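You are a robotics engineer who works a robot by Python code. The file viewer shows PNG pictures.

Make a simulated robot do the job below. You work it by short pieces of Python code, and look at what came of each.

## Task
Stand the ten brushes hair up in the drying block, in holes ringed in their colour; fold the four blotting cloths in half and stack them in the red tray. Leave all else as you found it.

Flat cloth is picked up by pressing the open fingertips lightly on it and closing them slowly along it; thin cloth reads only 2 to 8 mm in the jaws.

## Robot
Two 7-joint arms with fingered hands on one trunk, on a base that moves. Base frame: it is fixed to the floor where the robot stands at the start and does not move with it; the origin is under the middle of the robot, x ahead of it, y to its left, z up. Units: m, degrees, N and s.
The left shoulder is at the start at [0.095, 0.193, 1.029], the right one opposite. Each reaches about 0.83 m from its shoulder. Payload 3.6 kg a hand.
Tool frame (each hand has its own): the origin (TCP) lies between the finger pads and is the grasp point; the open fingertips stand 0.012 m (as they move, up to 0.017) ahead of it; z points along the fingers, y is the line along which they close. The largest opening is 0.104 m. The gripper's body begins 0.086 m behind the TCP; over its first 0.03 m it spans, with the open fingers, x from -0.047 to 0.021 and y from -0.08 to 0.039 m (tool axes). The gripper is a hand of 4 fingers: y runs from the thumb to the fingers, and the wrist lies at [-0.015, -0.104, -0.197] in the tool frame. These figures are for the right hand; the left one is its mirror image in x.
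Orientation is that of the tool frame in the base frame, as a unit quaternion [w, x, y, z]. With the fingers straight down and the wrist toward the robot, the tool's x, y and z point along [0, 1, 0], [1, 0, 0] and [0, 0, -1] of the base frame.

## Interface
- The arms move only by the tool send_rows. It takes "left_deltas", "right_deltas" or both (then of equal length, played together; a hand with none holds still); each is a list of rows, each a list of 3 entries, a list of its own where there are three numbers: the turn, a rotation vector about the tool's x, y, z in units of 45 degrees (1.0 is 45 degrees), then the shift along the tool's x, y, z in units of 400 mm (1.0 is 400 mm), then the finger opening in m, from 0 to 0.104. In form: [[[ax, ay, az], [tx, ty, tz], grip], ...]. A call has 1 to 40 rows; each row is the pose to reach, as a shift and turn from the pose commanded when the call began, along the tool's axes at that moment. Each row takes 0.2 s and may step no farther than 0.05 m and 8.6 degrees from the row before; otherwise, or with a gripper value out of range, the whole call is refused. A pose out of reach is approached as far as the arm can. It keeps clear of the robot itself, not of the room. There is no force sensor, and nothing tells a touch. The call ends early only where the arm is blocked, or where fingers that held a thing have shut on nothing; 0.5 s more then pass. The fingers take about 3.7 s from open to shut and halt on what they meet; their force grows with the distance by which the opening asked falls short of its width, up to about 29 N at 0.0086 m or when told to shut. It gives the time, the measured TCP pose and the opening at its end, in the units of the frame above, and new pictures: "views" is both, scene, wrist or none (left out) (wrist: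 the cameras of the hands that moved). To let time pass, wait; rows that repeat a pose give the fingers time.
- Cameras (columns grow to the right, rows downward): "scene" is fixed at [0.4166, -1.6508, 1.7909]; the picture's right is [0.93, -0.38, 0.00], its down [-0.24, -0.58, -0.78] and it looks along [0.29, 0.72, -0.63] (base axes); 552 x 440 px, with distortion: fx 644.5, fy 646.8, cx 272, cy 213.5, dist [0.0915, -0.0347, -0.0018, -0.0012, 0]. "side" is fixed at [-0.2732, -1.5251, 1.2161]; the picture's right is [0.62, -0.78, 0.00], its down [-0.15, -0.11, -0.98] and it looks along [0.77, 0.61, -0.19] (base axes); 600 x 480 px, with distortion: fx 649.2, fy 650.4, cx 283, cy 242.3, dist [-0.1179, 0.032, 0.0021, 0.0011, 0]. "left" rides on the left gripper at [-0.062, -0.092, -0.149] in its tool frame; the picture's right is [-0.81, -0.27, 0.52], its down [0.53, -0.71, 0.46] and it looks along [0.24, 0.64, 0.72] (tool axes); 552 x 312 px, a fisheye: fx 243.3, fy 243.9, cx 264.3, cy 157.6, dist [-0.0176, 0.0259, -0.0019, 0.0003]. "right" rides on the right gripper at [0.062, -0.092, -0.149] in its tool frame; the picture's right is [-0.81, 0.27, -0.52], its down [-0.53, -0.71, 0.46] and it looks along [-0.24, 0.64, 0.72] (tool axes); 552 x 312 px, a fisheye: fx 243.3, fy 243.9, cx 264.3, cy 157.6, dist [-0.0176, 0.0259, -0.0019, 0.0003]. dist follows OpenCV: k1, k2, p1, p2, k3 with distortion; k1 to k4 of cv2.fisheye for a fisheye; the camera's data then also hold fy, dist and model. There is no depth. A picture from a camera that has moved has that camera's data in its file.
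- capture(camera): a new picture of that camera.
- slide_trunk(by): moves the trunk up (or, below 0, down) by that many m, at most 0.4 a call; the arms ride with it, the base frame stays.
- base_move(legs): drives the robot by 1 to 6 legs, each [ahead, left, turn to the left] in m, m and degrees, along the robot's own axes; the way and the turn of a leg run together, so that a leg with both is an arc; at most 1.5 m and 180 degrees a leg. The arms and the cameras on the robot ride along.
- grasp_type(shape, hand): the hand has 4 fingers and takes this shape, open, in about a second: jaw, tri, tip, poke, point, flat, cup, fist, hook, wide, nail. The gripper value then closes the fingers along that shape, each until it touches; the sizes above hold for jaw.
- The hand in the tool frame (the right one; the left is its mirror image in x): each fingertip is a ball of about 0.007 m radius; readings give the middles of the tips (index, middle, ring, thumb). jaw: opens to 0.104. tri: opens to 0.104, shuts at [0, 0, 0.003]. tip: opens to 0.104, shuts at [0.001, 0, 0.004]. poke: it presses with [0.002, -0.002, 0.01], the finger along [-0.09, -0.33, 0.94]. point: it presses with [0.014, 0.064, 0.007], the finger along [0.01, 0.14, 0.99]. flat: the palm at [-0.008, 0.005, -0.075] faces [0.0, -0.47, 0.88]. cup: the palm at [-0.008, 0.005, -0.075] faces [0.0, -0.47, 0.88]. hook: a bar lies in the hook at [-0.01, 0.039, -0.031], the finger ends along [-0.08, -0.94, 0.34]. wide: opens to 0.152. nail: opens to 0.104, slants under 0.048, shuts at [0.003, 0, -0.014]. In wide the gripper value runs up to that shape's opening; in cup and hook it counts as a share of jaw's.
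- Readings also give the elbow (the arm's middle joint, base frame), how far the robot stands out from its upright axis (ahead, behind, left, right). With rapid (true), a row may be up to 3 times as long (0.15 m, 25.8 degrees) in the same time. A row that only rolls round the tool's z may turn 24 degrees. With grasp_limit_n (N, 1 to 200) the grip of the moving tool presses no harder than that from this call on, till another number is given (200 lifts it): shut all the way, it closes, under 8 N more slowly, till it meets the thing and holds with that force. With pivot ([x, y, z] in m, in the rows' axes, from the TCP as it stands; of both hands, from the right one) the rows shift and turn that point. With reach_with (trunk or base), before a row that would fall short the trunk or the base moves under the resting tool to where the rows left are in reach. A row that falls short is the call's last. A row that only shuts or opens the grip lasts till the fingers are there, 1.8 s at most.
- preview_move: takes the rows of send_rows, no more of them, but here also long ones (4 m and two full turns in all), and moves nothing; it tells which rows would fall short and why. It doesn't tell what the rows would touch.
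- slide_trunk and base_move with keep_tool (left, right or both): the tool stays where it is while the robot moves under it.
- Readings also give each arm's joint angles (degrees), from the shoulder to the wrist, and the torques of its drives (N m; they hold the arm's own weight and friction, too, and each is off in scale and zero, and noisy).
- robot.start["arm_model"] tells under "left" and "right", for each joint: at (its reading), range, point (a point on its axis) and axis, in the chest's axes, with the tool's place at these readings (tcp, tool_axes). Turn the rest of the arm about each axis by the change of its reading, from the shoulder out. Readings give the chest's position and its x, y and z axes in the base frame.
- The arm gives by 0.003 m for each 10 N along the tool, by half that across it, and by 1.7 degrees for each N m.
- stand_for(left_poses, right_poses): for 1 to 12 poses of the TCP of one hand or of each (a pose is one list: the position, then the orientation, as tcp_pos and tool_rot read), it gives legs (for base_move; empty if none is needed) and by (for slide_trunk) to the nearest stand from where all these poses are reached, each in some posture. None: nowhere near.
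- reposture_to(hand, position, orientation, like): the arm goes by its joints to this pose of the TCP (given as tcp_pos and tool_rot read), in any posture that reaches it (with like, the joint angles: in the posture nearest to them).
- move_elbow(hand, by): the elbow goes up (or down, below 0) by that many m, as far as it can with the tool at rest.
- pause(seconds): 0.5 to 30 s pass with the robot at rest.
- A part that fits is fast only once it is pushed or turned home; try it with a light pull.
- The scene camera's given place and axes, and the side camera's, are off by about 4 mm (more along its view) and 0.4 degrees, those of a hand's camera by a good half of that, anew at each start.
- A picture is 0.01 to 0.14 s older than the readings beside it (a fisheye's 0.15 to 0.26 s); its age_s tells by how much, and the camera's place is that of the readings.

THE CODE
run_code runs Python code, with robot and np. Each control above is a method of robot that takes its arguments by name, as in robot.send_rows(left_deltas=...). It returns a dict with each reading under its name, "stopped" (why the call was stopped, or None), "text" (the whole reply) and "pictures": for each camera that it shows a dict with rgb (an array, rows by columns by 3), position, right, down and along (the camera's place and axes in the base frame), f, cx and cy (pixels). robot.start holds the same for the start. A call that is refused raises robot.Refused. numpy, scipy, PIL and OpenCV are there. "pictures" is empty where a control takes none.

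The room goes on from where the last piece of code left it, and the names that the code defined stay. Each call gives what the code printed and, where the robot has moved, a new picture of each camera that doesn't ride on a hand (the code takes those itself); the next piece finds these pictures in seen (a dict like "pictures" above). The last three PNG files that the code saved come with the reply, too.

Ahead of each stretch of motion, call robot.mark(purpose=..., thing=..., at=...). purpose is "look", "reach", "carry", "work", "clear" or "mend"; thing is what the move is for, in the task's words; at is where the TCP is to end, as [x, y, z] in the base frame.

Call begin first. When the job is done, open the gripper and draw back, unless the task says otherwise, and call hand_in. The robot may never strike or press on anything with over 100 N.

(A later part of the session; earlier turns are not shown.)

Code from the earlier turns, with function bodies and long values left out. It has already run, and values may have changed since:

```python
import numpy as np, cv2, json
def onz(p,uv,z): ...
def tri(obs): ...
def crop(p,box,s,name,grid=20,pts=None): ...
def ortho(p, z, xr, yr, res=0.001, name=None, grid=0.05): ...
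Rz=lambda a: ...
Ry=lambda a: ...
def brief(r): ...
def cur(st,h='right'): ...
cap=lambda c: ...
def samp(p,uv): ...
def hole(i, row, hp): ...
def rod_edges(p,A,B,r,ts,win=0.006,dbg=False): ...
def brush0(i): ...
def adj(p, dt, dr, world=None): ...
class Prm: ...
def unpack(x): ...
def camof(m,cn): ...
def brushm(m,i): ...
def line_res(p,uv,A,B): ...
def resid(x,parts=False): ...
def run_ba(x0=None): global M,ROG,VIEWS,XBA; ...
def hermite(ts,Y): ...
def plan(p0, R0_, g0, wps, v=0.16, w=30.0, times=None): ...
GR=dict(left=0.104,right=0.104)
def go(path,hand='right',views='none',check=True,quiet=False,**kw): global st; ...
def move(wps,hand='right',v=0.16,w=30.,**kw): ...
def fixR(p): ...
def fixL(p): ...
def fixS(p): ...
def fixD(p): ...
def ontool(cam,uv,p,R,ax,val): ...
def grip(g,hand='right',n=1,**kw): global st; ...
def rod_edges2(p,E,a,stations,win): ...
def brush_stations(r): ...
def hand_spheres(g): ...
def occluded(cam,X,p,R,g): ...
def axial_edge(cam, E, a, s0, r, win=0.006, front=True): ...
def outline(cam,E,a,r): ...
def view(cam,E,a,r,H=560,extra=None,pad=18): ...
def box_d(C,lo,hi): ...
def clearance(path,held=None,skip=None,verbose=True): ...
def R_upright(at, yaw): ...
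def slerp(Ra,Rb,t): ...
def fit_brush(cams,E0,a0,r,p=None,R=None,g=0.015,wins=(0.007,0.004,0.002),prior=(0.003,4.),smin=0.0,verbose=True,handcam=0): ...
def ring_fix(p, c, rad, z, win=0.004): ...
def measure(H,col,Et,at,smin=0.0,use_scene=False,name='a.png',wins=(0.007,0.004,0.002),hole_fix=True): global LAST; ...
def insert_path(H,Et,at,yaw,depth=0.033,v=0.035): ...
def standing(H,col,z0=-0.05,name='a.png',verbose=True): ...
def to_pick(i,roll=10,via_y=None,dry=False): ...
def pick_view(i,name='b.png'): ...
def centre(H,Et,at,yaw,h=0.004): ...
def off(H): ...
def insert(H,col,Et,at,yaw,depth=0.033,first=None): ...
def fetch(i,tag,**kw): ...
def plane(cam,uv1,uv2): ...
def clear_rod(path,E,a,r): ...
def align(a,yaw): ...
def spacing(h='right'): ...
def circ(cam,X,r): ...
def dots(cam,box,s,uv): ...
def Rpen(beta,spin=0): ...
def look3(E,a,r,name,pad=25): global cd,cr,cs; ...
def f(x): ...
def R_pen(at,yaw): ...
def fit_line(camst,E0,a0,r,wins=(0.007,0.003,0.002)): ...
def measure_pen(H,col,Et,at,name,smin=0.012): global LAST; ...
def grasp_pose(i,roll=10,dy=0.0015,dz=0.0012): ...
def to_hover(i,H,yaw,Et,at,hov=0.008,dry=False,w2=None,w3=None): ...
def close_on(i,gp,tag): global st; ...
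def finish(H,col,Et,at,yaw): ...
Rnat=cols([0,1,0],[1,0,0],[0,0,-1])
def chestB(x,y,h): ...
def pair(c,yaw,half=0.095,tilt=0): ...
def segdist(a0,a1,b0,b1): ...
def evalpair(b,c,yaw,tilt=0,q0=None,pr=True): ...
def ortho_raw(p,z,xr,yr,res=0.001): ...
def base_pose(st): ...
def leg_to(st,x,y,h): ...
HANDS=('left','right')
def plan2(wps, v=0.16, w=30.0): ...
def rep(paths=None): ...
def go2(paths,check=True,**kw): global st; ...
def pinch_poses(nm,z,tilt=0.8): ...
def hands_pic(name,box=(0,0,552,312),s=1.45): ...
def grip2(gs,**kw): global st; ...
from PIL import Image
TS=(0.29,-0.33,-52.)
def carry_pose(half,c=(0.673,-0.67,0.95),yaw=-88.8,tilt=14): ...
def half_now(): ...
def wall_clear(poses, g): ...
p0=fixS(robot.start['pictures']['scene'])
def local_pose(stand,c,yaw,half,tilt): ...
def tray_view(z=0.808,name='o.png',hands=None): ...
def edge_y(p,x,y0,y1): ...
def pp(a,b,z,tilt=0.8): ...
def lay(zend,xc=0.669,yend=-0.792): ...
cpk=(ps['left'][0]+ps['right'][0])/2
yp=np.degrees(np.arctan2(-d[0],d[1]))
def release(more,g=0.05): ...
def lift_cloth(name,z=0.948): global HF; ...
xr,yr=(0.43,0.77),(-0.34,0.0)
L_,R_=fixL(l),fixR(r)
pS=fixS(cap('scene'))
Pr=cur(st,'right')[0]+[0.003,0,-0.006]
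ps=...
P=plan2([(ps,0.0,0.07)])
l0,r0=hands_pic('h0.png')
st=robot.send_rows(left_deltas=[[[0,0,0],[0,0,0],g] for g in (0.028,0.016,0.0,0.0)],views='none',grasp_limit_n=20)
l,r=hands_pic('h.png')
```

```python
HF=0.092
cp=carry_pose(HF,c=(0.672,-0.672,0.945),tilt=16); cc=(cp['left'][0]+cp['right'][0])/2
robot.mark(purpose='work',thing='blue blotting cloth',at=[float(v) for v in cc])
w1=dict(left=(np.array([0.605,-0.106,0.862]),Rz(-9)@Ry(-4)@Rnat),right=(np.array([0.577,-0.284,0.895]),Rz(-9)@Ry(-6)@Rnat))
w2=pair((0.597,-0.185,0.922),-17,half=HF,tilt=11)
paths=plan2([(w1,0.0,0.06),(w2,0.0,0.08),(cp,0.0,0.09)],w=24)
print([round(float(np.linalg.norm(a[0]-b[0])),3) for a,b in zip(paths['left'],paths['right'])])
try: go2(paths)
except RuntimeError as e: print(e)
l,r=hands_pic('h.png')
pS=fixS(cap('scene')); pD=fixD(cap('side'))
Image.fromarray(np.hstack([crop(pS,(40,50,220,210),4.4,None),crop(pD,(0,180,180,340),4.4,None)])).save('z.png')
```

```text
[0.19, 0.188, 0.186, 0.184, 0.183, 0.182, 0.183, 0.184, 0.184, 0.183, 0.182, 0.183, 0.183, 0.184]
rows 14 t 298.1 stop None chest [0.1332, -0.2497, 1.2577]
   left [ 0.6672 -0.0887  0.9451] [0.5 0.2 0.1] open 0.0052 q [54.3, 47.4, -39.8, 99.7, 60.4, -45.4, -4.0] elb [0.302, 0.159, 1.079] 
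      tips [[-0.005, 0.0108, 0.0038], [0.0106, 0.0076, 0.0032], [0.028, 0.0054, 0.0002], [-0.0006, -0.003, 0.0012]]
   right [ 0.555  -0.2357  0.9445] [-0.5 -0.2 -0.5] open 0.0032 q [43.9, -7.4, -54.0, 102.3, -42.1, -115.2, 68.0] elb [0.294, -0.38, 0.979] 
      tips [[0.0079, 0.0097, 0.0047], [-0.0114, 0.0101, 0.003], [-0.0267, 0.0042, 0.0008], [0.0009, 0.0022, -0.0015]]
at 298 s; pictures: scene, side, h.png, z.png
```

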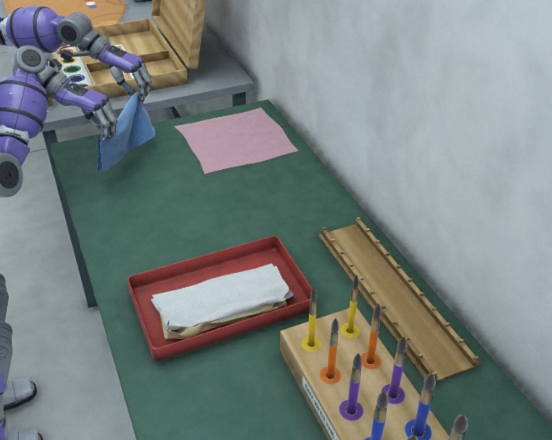

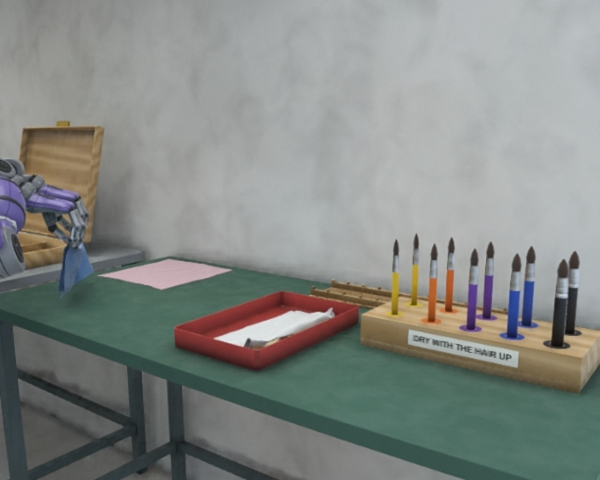

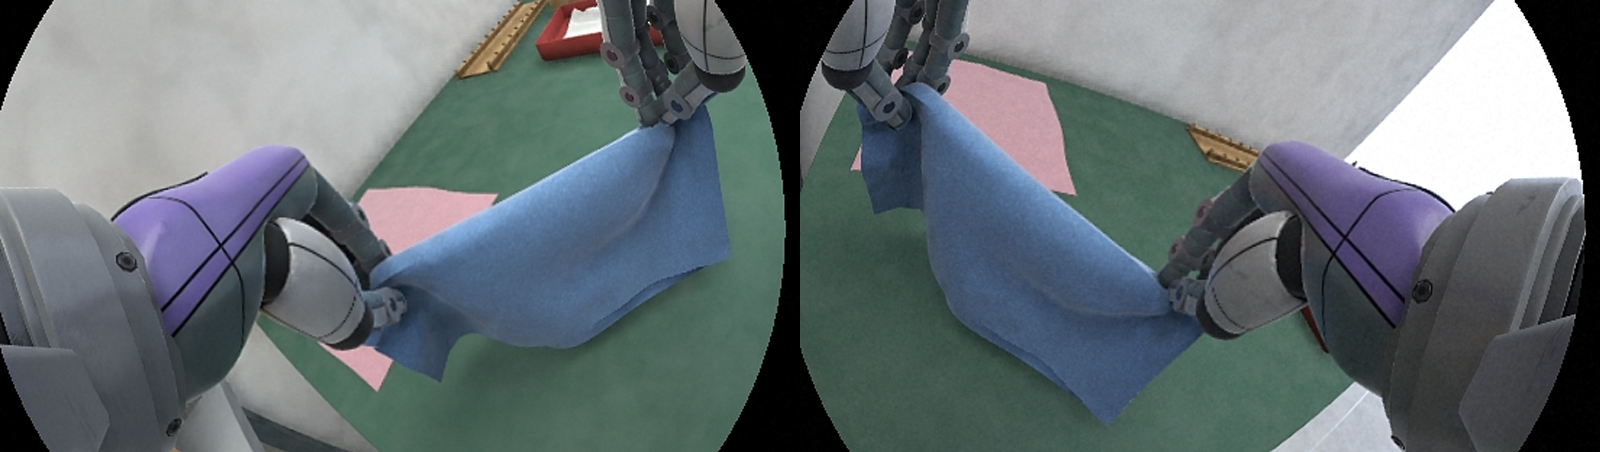

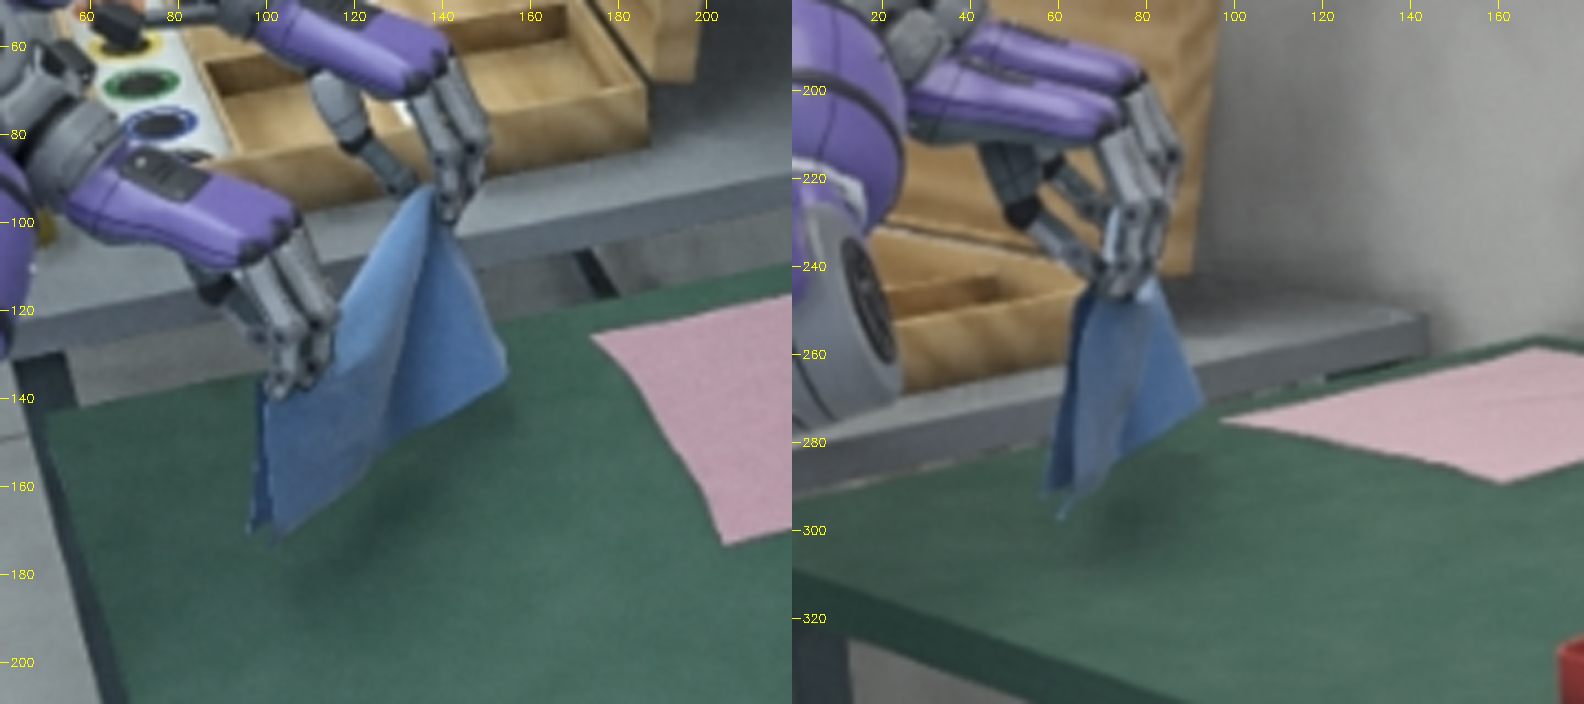

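```python
L_,R_=fixL(l),fixR(r)
pl_,pr_=cur(st,'left')[0],cur(st,'right')[0]
for nm,obs,t in [('right finger',[(pS,(101.5,173)),(pD,(60.5,297))],pr_),('right thumb',[(L_,(730/1.45,259/1.45)),(R_,(308/1.45,425/1.45))],pr_),('left thumb',[(L_,(442/1.45,381/1.45)),(R_,(75/1.45,213/1.45))],pl_),('left flute',[(pS,(154.5,135)),(pD,(93,272))],pl_)]:
    X,e=tri(obs); print(nm,X,'in pair frame',np.round(Rz(37.2)@(X-t),3),e)
```

```text
right finger [ 0.5266 -0.2257  0.8234] in pair frame [-0.029 -0.009 -0.121] [array([0.2, 0.2]), array([-0.3, -0.2])]
right thumb [ 0.5157 -0.2373  0.8231] in pair frame [-0.03  -0.025 -0.121] [array([-0.3, -0.5]), array([-0.2,  0.5])]
left thumb [ 0.6858 -0.0739  0.8378] in pair frame [ 0.006  0.023 -0.107] [array([-0.1, -0.1]), array([-0.1,  0.1])]
left flute [ 0.6924 -0.1217  0.838 ] in pair frame [ 0.04  -0.011 -0.107] [array([0.3, 0.4]), array([-0.4, -0.3])]
at 298 s; pictures: none, as the robot has not moved
```

```python
robot.mark(purpose='carry',thing='blue blotting cloth',at=[0.672,-0.668,0.927])
ps=dict(left=(pl_+[0,0,-0.026],Rz(-37.2)@Ry(-8)@Rnat),right=(pr_+[0,0,-0.011],cur(st,'right')[1]))
go2(plan2([(ps,0.0,0.07)]))
leg=leg_to(st,TS[0],TS[1]+0.004,TS[2]); print(leg)
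st=robot.base_move(legs=[leg]); brief(st)
l,r=hands_pic('h.png')
pS=fixS(cap('scene')); pD=fixD(cap('side'))
a=crop(pS,(120,180,320,370),4,None); b=crop(pD,(165,200,365,390),4,None)
Image.fromarray(np.hstack([a,b])).save('z.png')
ortho(pS,0.84,(0.45,0.9),(-0.9,-0.55),0.0006,'o.png');
```

```text
rows 4 t 299.5 stop None chest [0.1332, -0.2496, 1.2576]
   left [ 0.6671 -0.0885  0.9192] [-0.1  0.2  0.1] open 0.0052 q [58.1, 44.0, -43.3, 95.0, 58.9, -52.4, -4.0] elb [0.32, 0.144, 1.078] 
      tips [[-0.005, 0.0108, 0.0038], [0.0106, 0.0076, 0.0032], [0.028, 0.0054, 0.0002], [-0.0006, -0.003, 0.0012]]
   right [ 0.5556 -0.2358  0.9334] [ 0.6 -0.1 -0.1] open 0.0032 q [44.8, -5.7, -55.9, 101.1, -39.5, -115.2, 71.3] elb [0.298, -0.388, 0.98] 
      tips [[0.0079, 0.0097, 0.0047], [-0.0114, 0.0101, 0.003], [-0.0267, 0.0042, 0.0008], [0.0009, 0.0022, -0.0015]]
[0.20598536304539006, 0.01300229392425913, -51.627582677983156]
{'stopped': None, 'clock': 302.4, 'robot x, y, heading': [0.2841, -0.3269, -52.1], 'chest position': [0.3052, -0.3459, 1.2577], 'stands out': [0.61, 0.26, 0.47, 0.26]}
left [0.7625, -0.6657, 0.9196] [0.07, 0.998, 0.008, 0.0] 0.005 [58.2, 43.9, -43.3, 94.7, 59.2, -52.6, -4.1] elb [0.731, -0.25, 1.078]
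right [0.5786, -0.669, 0.9338] [0.139, 0.99, 0.01, 0.001] 0.0028 [44.8, -5.8, -55.9, 101.0, -39.7, -115.1, 71.6] elb [0.299, -0.561, 0.98]
at 303 s; pictures: scene, side, h.png, z.png, o.png
```

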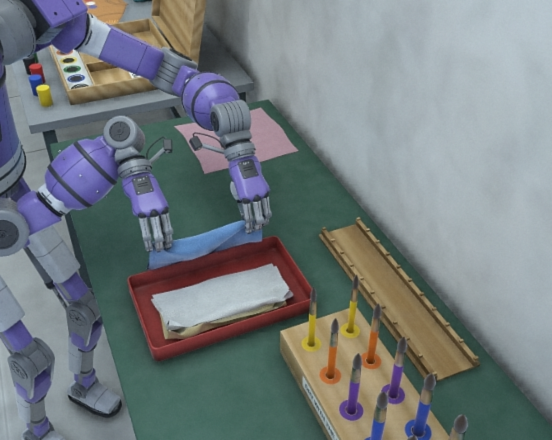

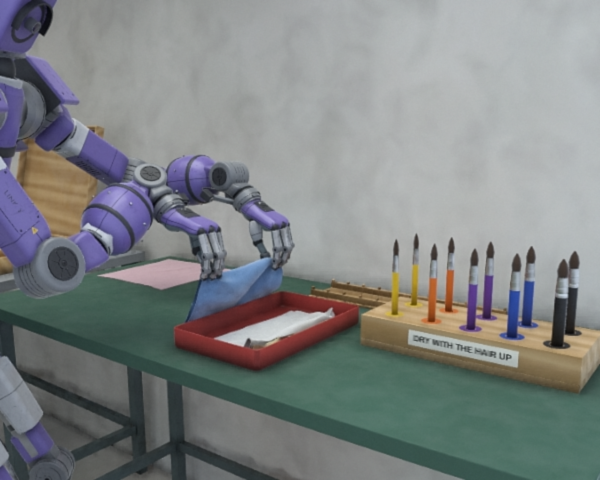

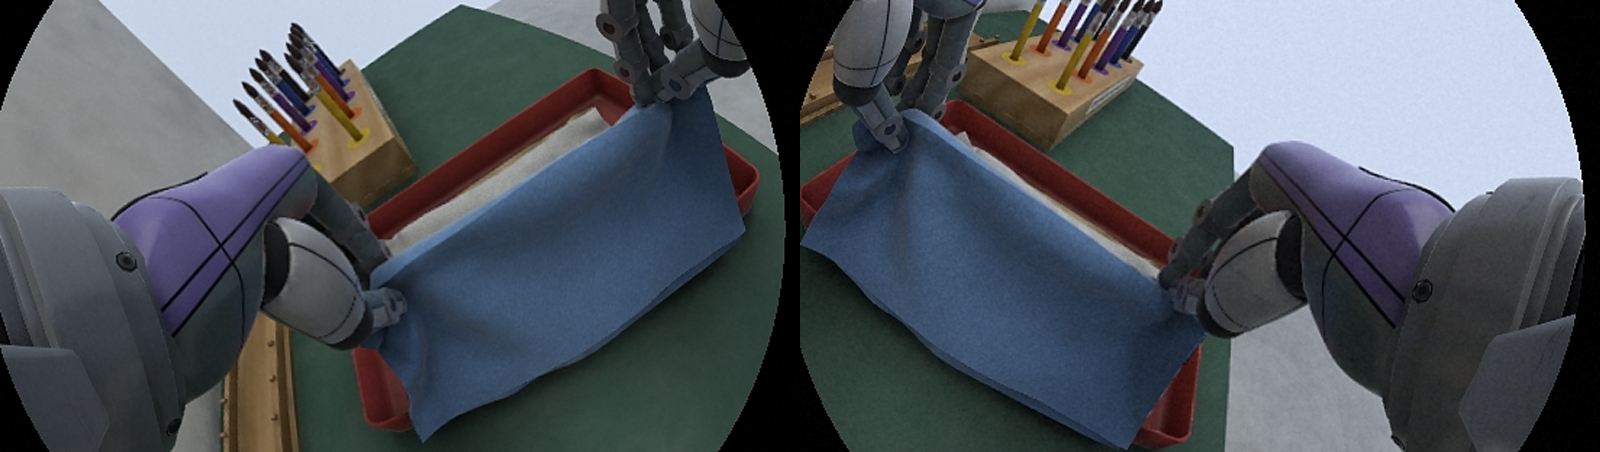

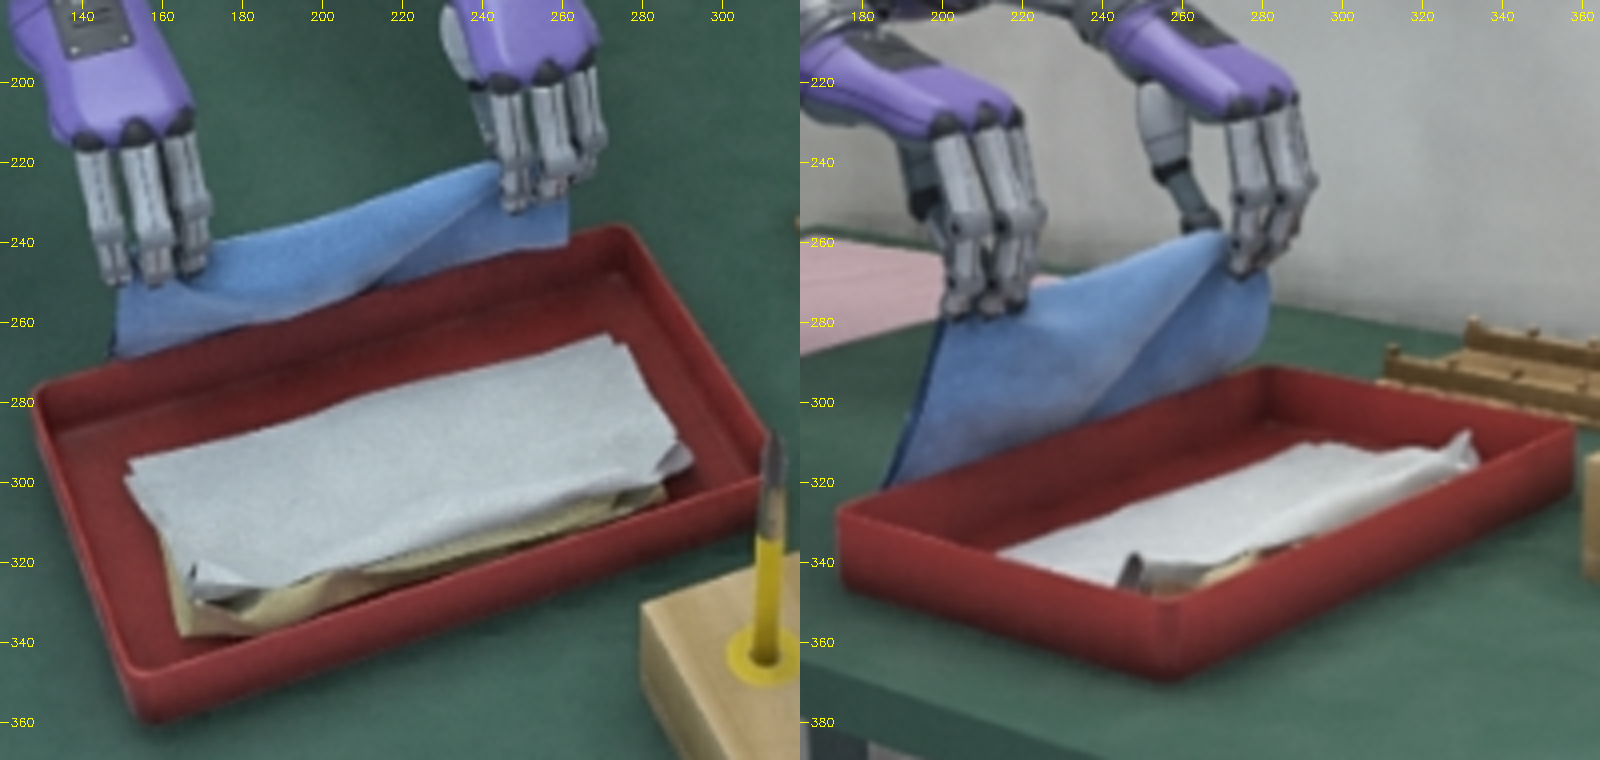

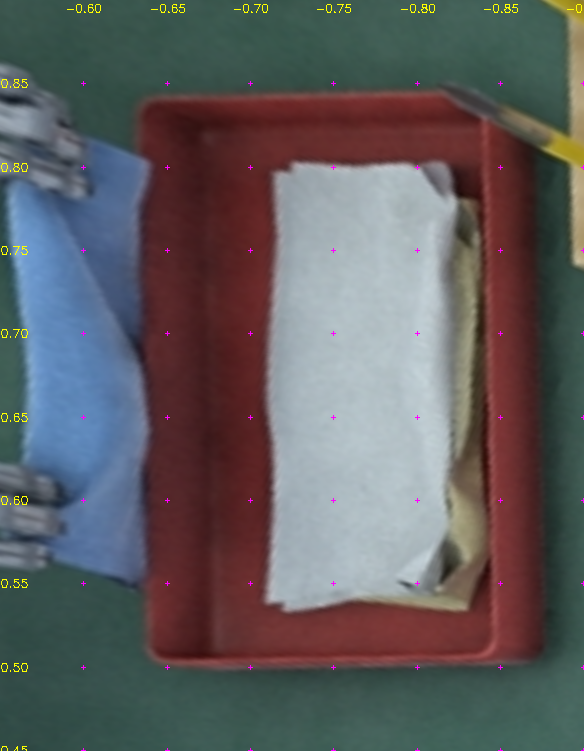

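```python
def two(xl,yl,zl,tl,xr_,yr_,zr,tr,yaw=-88.8):
    return dict(left=(np.array([xl,yl,zl]),Rz(yaw)@Ry(-tl)@Rnat),right=(np.array([xr_,yr_,zr]),Rz(yaw)@Ry(-tr)@Rnat))
W=[(two(0.764,-0.697,0.900,5,0.580,-0.704,0.912,14),0.0,0.09),
   (two(0.764,-0.730,0.878,1,0.580,-0.740,0.886,11),0.0,0.08),
   (two(0.765,-0.762,0.861,-4,0.580,-0.774,0.866,8),0.0,0.07),
   (two(0.765,-0.792,0.846,-9,0.580,-0.805,0.848,5),0.0,0.055)]
print(wall_clear(W[-1][0],0.022))
robot.mark(purpose='carry',thing='blue blotting cloth',at=[0.672,-0.799,0.847])
go2(plan2(W))
l,r=hands_pic('h.png')
pS,pD=tray_view(0.816,hands=(l,r))
```

```text
{'left': {'R': 8, 'L': 124, 'F': 39, 'N': 239, 'fl': 27}, 'right': {'R': 10, 'L': 125, 'F': 235, 'N': 36, 'fl': 31}}
rows 13 t 305.7 stop None chest [0.306, -0.3463, 1.2581]
   left [ 0.7655 -0.7928  0.846 ] [ 0.5 -0.8 -0. ] open 0.005 q [84.2, 2.9, -50.4, 20.2, 60.6, -52.9, -29.8] elb [0.643, -0.477, 1.135] 
      tips [[-0.005, 0.0108, 0.0038], [0.0093, 0.0089, 0.0024], [0.028, 0.0054, 0.0002], [-0.0006, -0.003, 0.0012]]
   right [ 0.5807 -0.8059  0.8478] [ 0.7 -0.9 -0.2] open 0.0028 q [52.8, 3.7, -44.2, 79.8, -15.8, -92.5, 74.8] elb [0.282, -0.629, 1.002] 
      tips [[0.0077, 0.0081, 0.0031], [-0.0115, 0.0102, 0.003], [-0.028, 0.004, 0.0008], [0.0003, 0.0025, -0.0008]]
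at 306 s; pictures: scene, side, h.png, o.png, z.png
```

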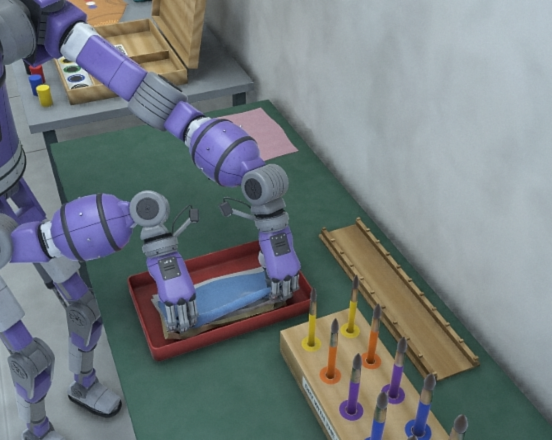

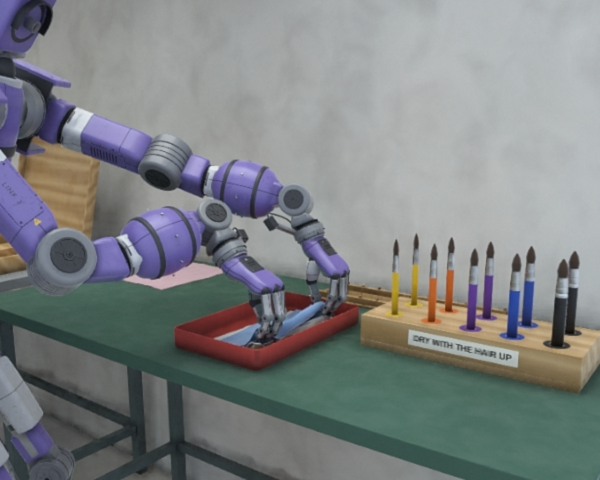

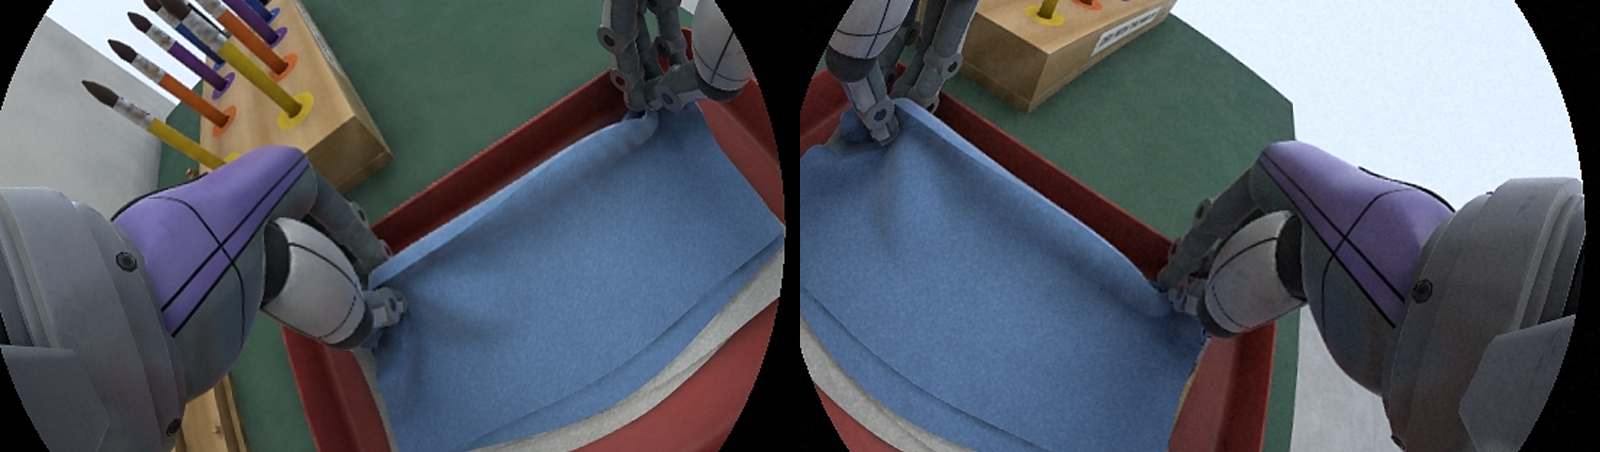

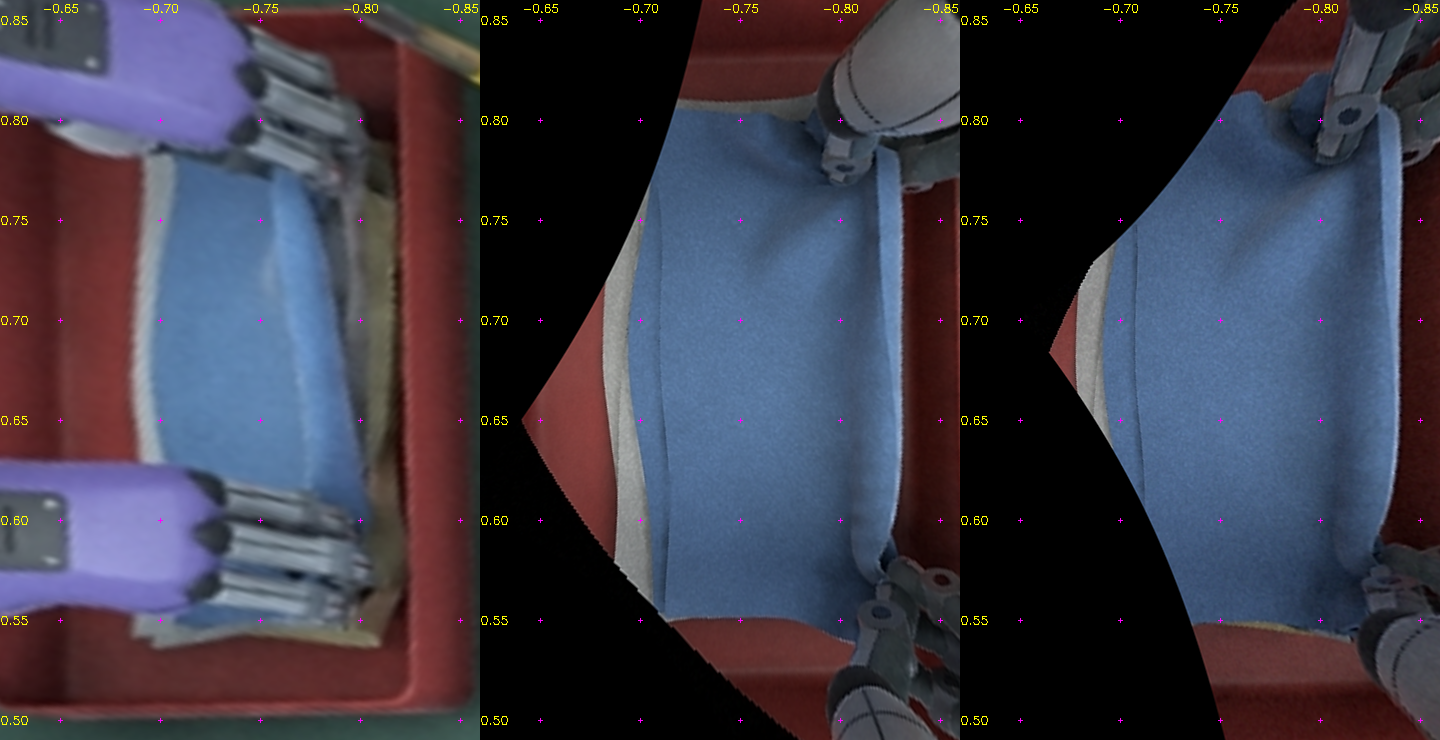

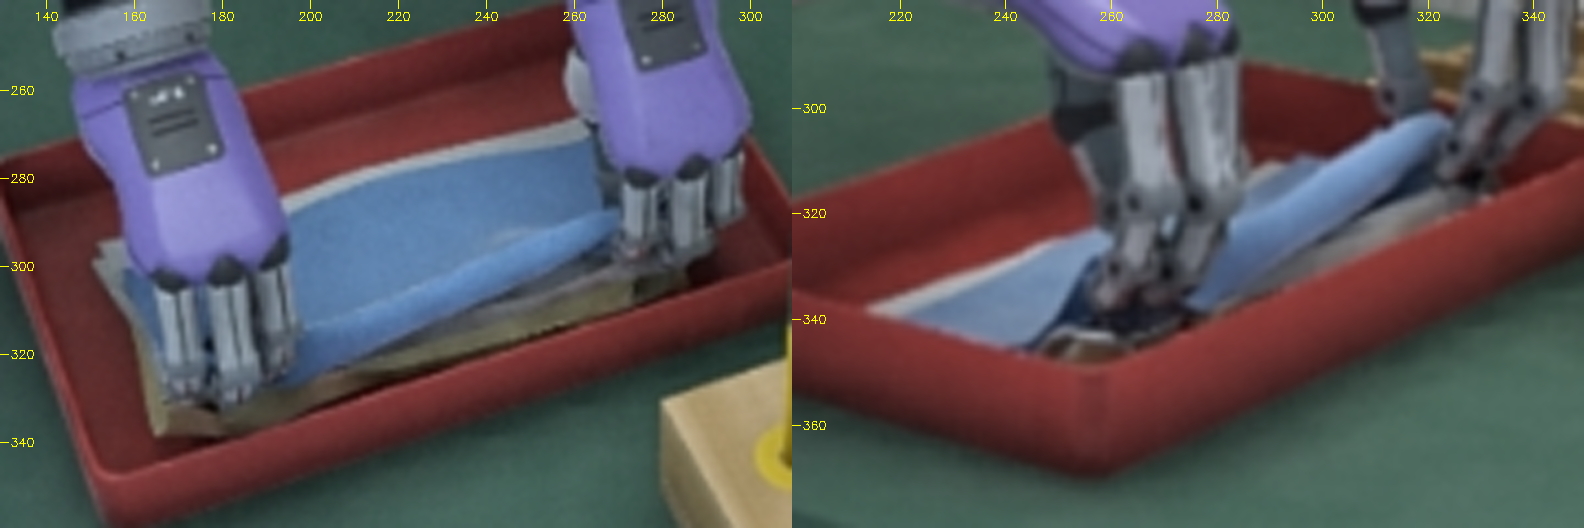

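```python
PS=(0.285,-0.345,12.)
hv=local_pose(PS,cpk+[0,0,0.09],yp,0.097,4); print(hv['left'][0],hv['right'][0])
now={h:cur(st,h) for h in HANDS}
up={h:(now[h][0]+[0,-0.002,0.038],now[h][1]) for h in HANDS}
P=plan2([(up,0.055,0.07),(hv,0.058,0.12)],w=25)
paths={h:[(now[h][0],now[h][1],0.022)]+P[h] for h in HANDS}
print([min(min(v.values()) for v in wall_clear(dict(left=a[:2],right=b[:2]),min(b[2],0.022+0.006*i)).values()) for i,(a,b) in enumerate(zip(paths['left'],paths['right']))])
clearance(paths['right']);clearance(paths['left'])
robot.mark(purpose='clear',thing='blue blotting cloth',at=[float(v) for v in (hv['left'][0]+hv['right'][0])/2])
go2(paths)
l,r=hands_pic('h.png')
pS,pD=tray_view(0.816,hands=(l,r))
```

```text
[ 0.8141 -0.7615  0.9   ] [ 0.6424 -0.8518  0.9   ]
[8, 10, 18, 27, 31, 34, 38, 44, 45, 48, 50, 50]
 clear mm: {'hand-tray': (-6, 0)}
 clear mm: {'hand-tray': (-8, 0)}
rows 12 t 309.1 stop None chest [0.3062, -0.3465, 1.2578]
   left [ 0.8139 -0.7617  0.9004] [-0.2 -0.2  0.4] open 0.0568 q [72.0, 24.8, -51.0, 67.4, 35.7, -55.3, 23.7] elb [0.706, -0.368, 1.088] 
      tips [[-0.0059, 0.0357, 0.0038], [0.011, 0.0359, 0.0045], [0.0285, 0.0358, -0.0001], [0.0, -0.0373, 0.003]]
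   right [ 0.6424 -0.8519  0.8994] [-0.  -0.1 -0.6] open 0.0566 q [64.3, 6.0, -42.5, 72.5, 2.7, -76.2, 49.2] elb [0.3, -0.674, 1.045] 
      tips [[0.0061, 0.0358, 0.0044], [-0.0108, 0.036, 0.0034], [-0.0278, 0.036, -0.0004], [-0.0004, -0.0368, 0.0029]]
at 309 s; pictures: scene, side, h.png, o.png, z.png
```

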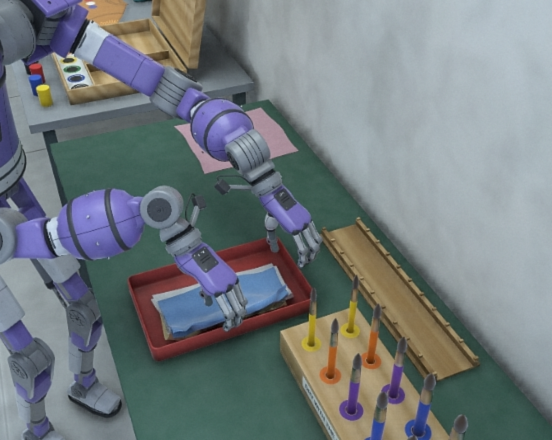

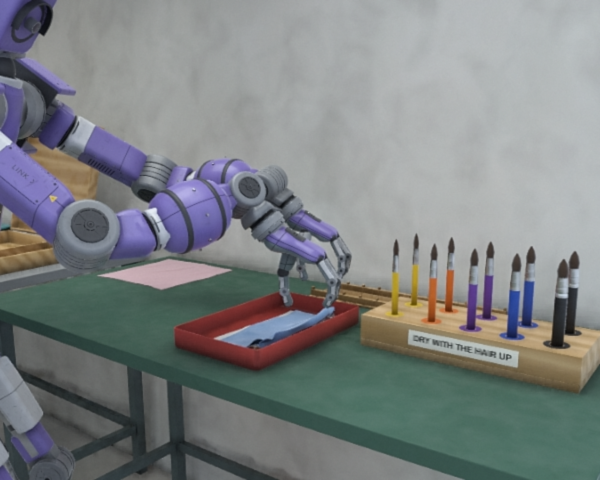

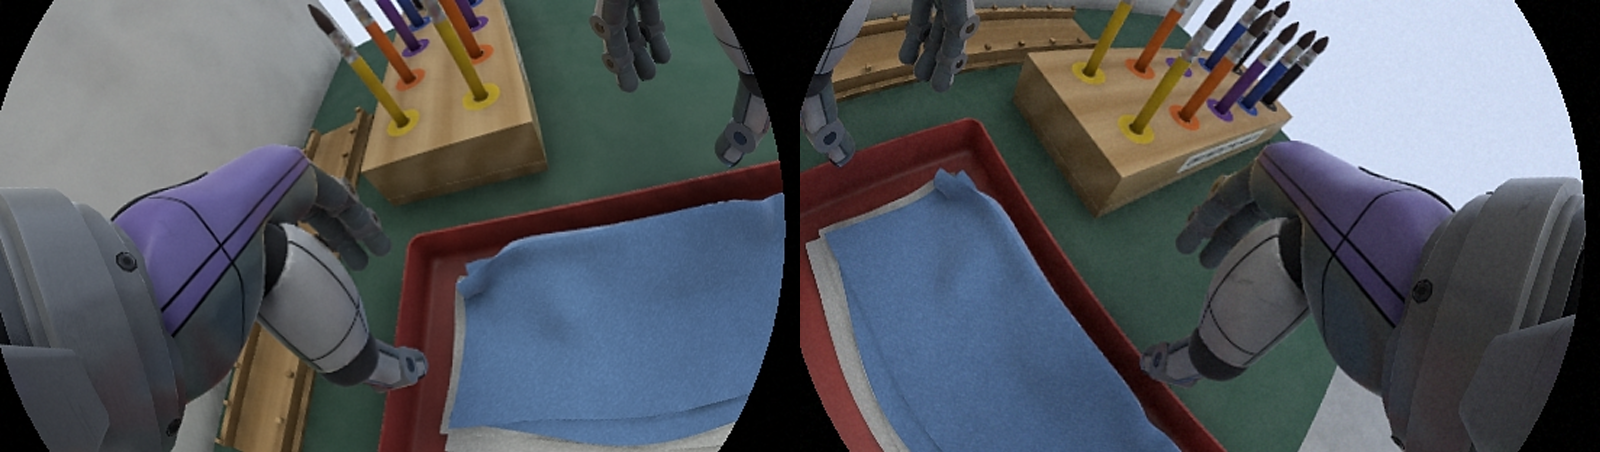

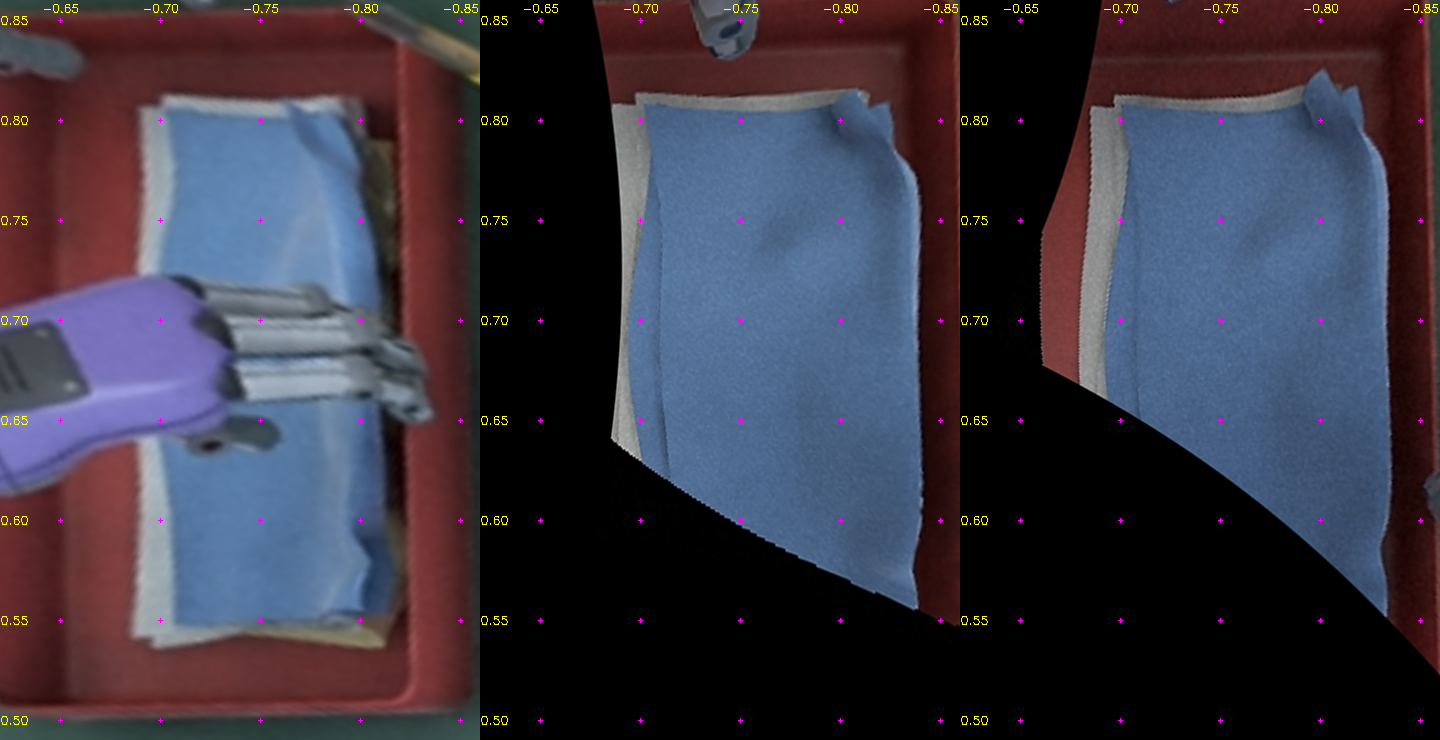

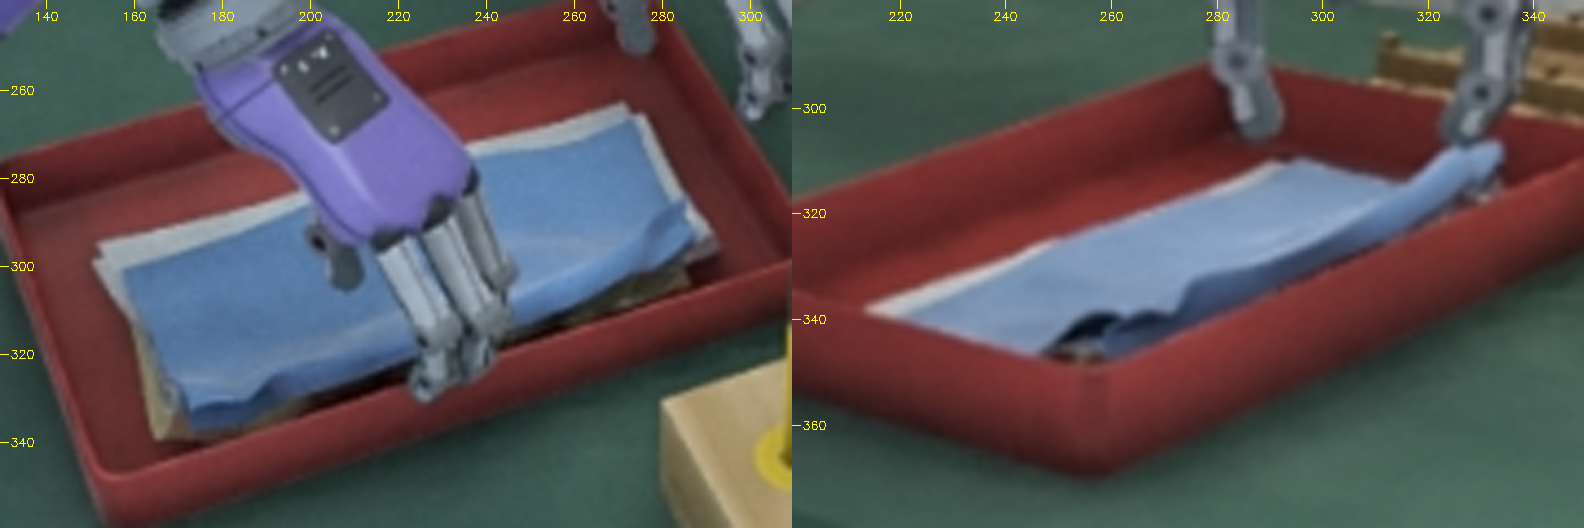

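```python
robot.mark(purpose='reach',thing='pink blotting cloth',at=[0.911,-0.161,0.81])
leg=leg_to(st,*PS); print(leg)
st=robot.base_move(legs=[leg]); brief(st)
l,r=hands_pic('h.png')
pS=fixS(cap('scene'))
xr,yr=(0.745,1.085),(-0.33,0.01)
Image.fromarray(np.hstack([ortho(p,0.802,xr,yr,0.00065,None) for p in (fixL(l),fixR(r),p0)])).save('o.png')
```

```text
[0.0029450676046005857, -0.02150663610724752, 64.1079314315551]
{'stopped': None, 'clock': 312.4, 'robot x, y, heading': [0.2853, -0.3465, 11.3], 'chest position': [0.3104, -0.3404, 1.2578], 'stands out': [0.73, 0.26, 0.38, 0.28]}
left [0.9084, -0.0703, 0.9002] [0.024, 0.699, 0.714, 0.027] 0.0568 [72.1, 24.8, -51.0, 67.3, 35.8, -55.3, 23.5] elb [0.508, 0.009, 1.088]
right [0.9124, -0.2645, 0.9] [0.023, 0.7, 0.713, 0.025] 0.0566 [64.2, 6.0, -42.5, 72.6, 2.5, -76.3, 49.3] elb [0.601, -0.492, 1.045]
at 312 s; pictures: scene, side, h.png, o.png
```

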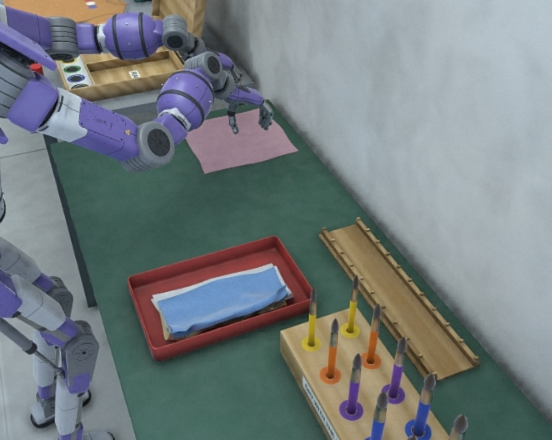

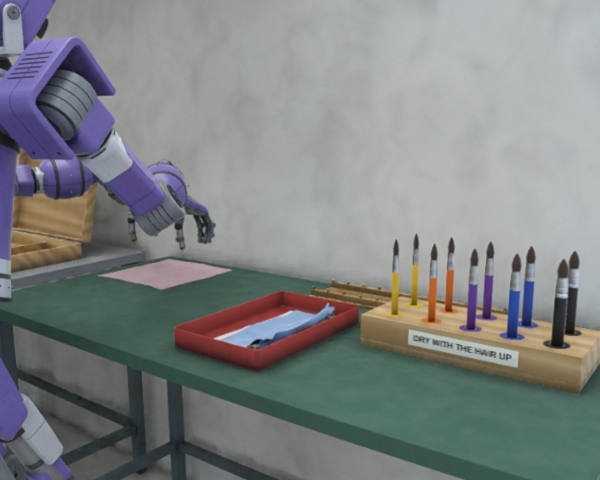

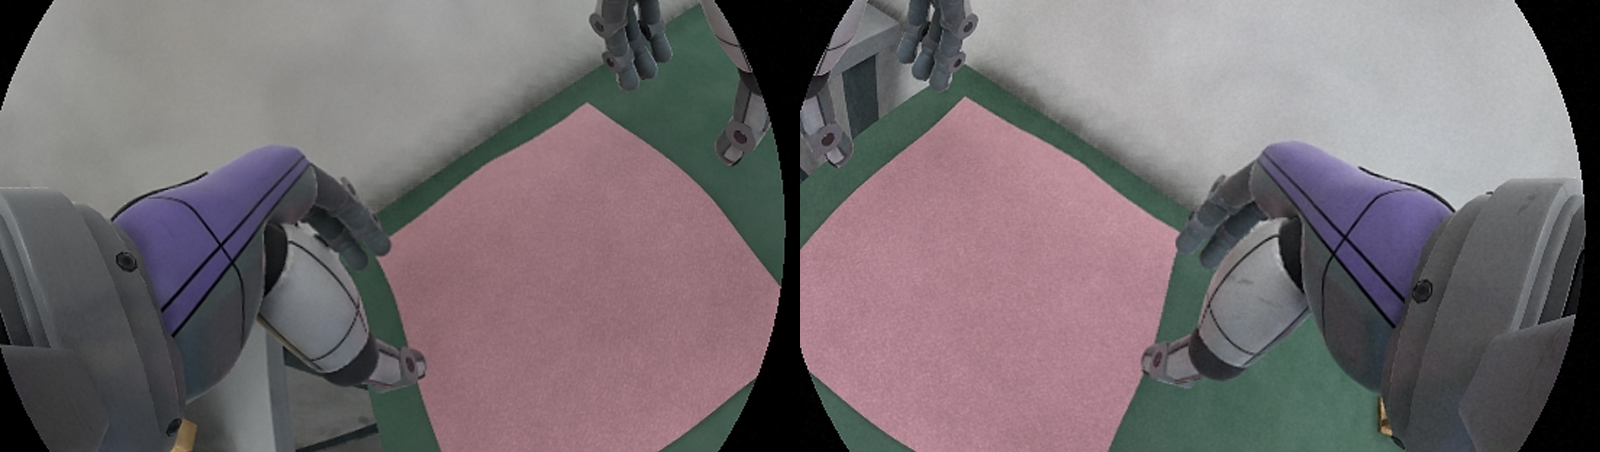

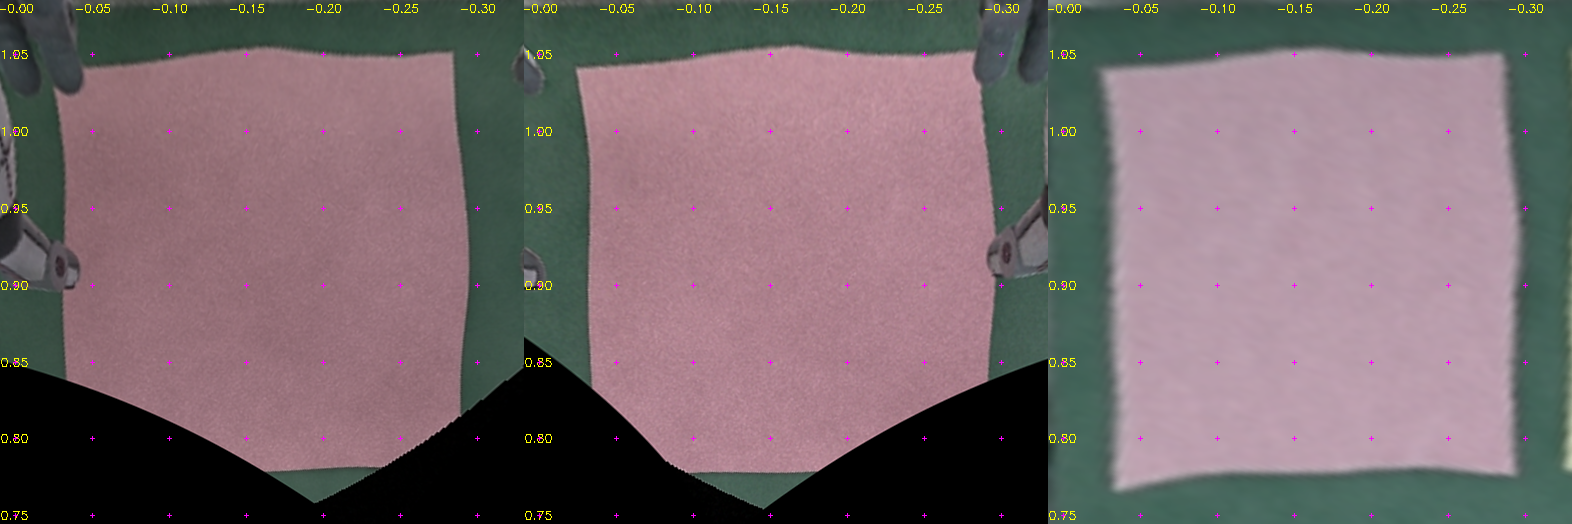

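```python
A,B=(0.9125,-0.070),(0.918,-0.260)
robot.mark(purpose='reach',thing='pink blotting cloth',at=[0.914,-0.164,0.812])
go2(plan2([(pp(A,B,0.83,0),0.058,0.11),(pp(A,B,0.809,0),0.058,0.04)]))
assert all(0.811<cur(st,h)[0][2]<0.8145 for h in HANDS)
robot.mark(purpose='work',thing='pink blotting cloth',at=[0.914,-0.164,0.812])
grip2([0.048,0.039,0.03,0.02,0.01,0.0,0.0],grasp_limit_n=20)
l,r=hands_pic('h.png')
pS=fixS(cap('scene'))
Image.fromarray(np.hstack([ortho(p,0.802,xr,yr,0.00065,None) for p in (fixL(l),fixR(r),pS)])).save('o.png')
Image.fromarray(np.hstack([crop(l,(390,10,550,160),4.8,None),crop(r,(0,10,160,160),4.8,None)])).save('z.png')
```

```text
rows 8 t 314.3 stop None chest [0.3094, -0.3406, 1.2582]
   left [ 0.9125 -0.0679  0.8121] [1.  0.6 3.1] open 0.0568 q [71.7, 15.5, -51.7, 43.8, 38.6, -43.4, 13.9] elb [0.527, -0.037, 1.078] 
      tips [[-0.0059, 0.0357, 0.0038], [0.0108, 0.0351, 0.0043], [0.0285, 0.0358, -0.0001], [0.0, -0.0373, 0.003]]
   right [ 0.9175 -0.2578  0.8122] [0.5 0.7 3.2] open 0.0568 q [64.2, 0.5, -42.8, 51.4, 1.6, -61.0, 49.5] elb [0.595, -0.462, 1.045] 
      tips [[0.0061, 0.0358, 0.0044], [-0.0108, 0.036, 0.0034], [-0.0278, 0.036, -0.0004], [-0.0004, -0.0368, 0.0029]]
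t 318.1 stop None chest [0.3099, -0.3402, 1.2579]
   left [ 0.9124 -0.0685  0.8115]  open 0.0126 q [71.6, 15.6, -51.7, 44.1, 38.6, -43.5, 14.0] elb [0.527, -0.037, 1.077] 
      tips [[-0.0061, 0.0112, 0.003], [0.0108, 0.0118, 0.0019], [0.0279, 0.011, 0.0003], [-0.0022, -0.0017, -0.0007]]
   right [ 0.9175 -0.2573  0.8117]  open 0.0114 q [64.2, 0.5, -42.8, 51.6, 1.6, -61.0, 49.5] elb [0.595, -0.462, 1.045] 
      tips [[0.006, 0.0122, 0.003], [-0.011, 0.0104, 0.002], [-0.0283, 0.0087, 0.0015], [0.0026, -0.0028, -0.0008]]
at 318 s; pictures: scene, side, h.png, o.png, z.png
```

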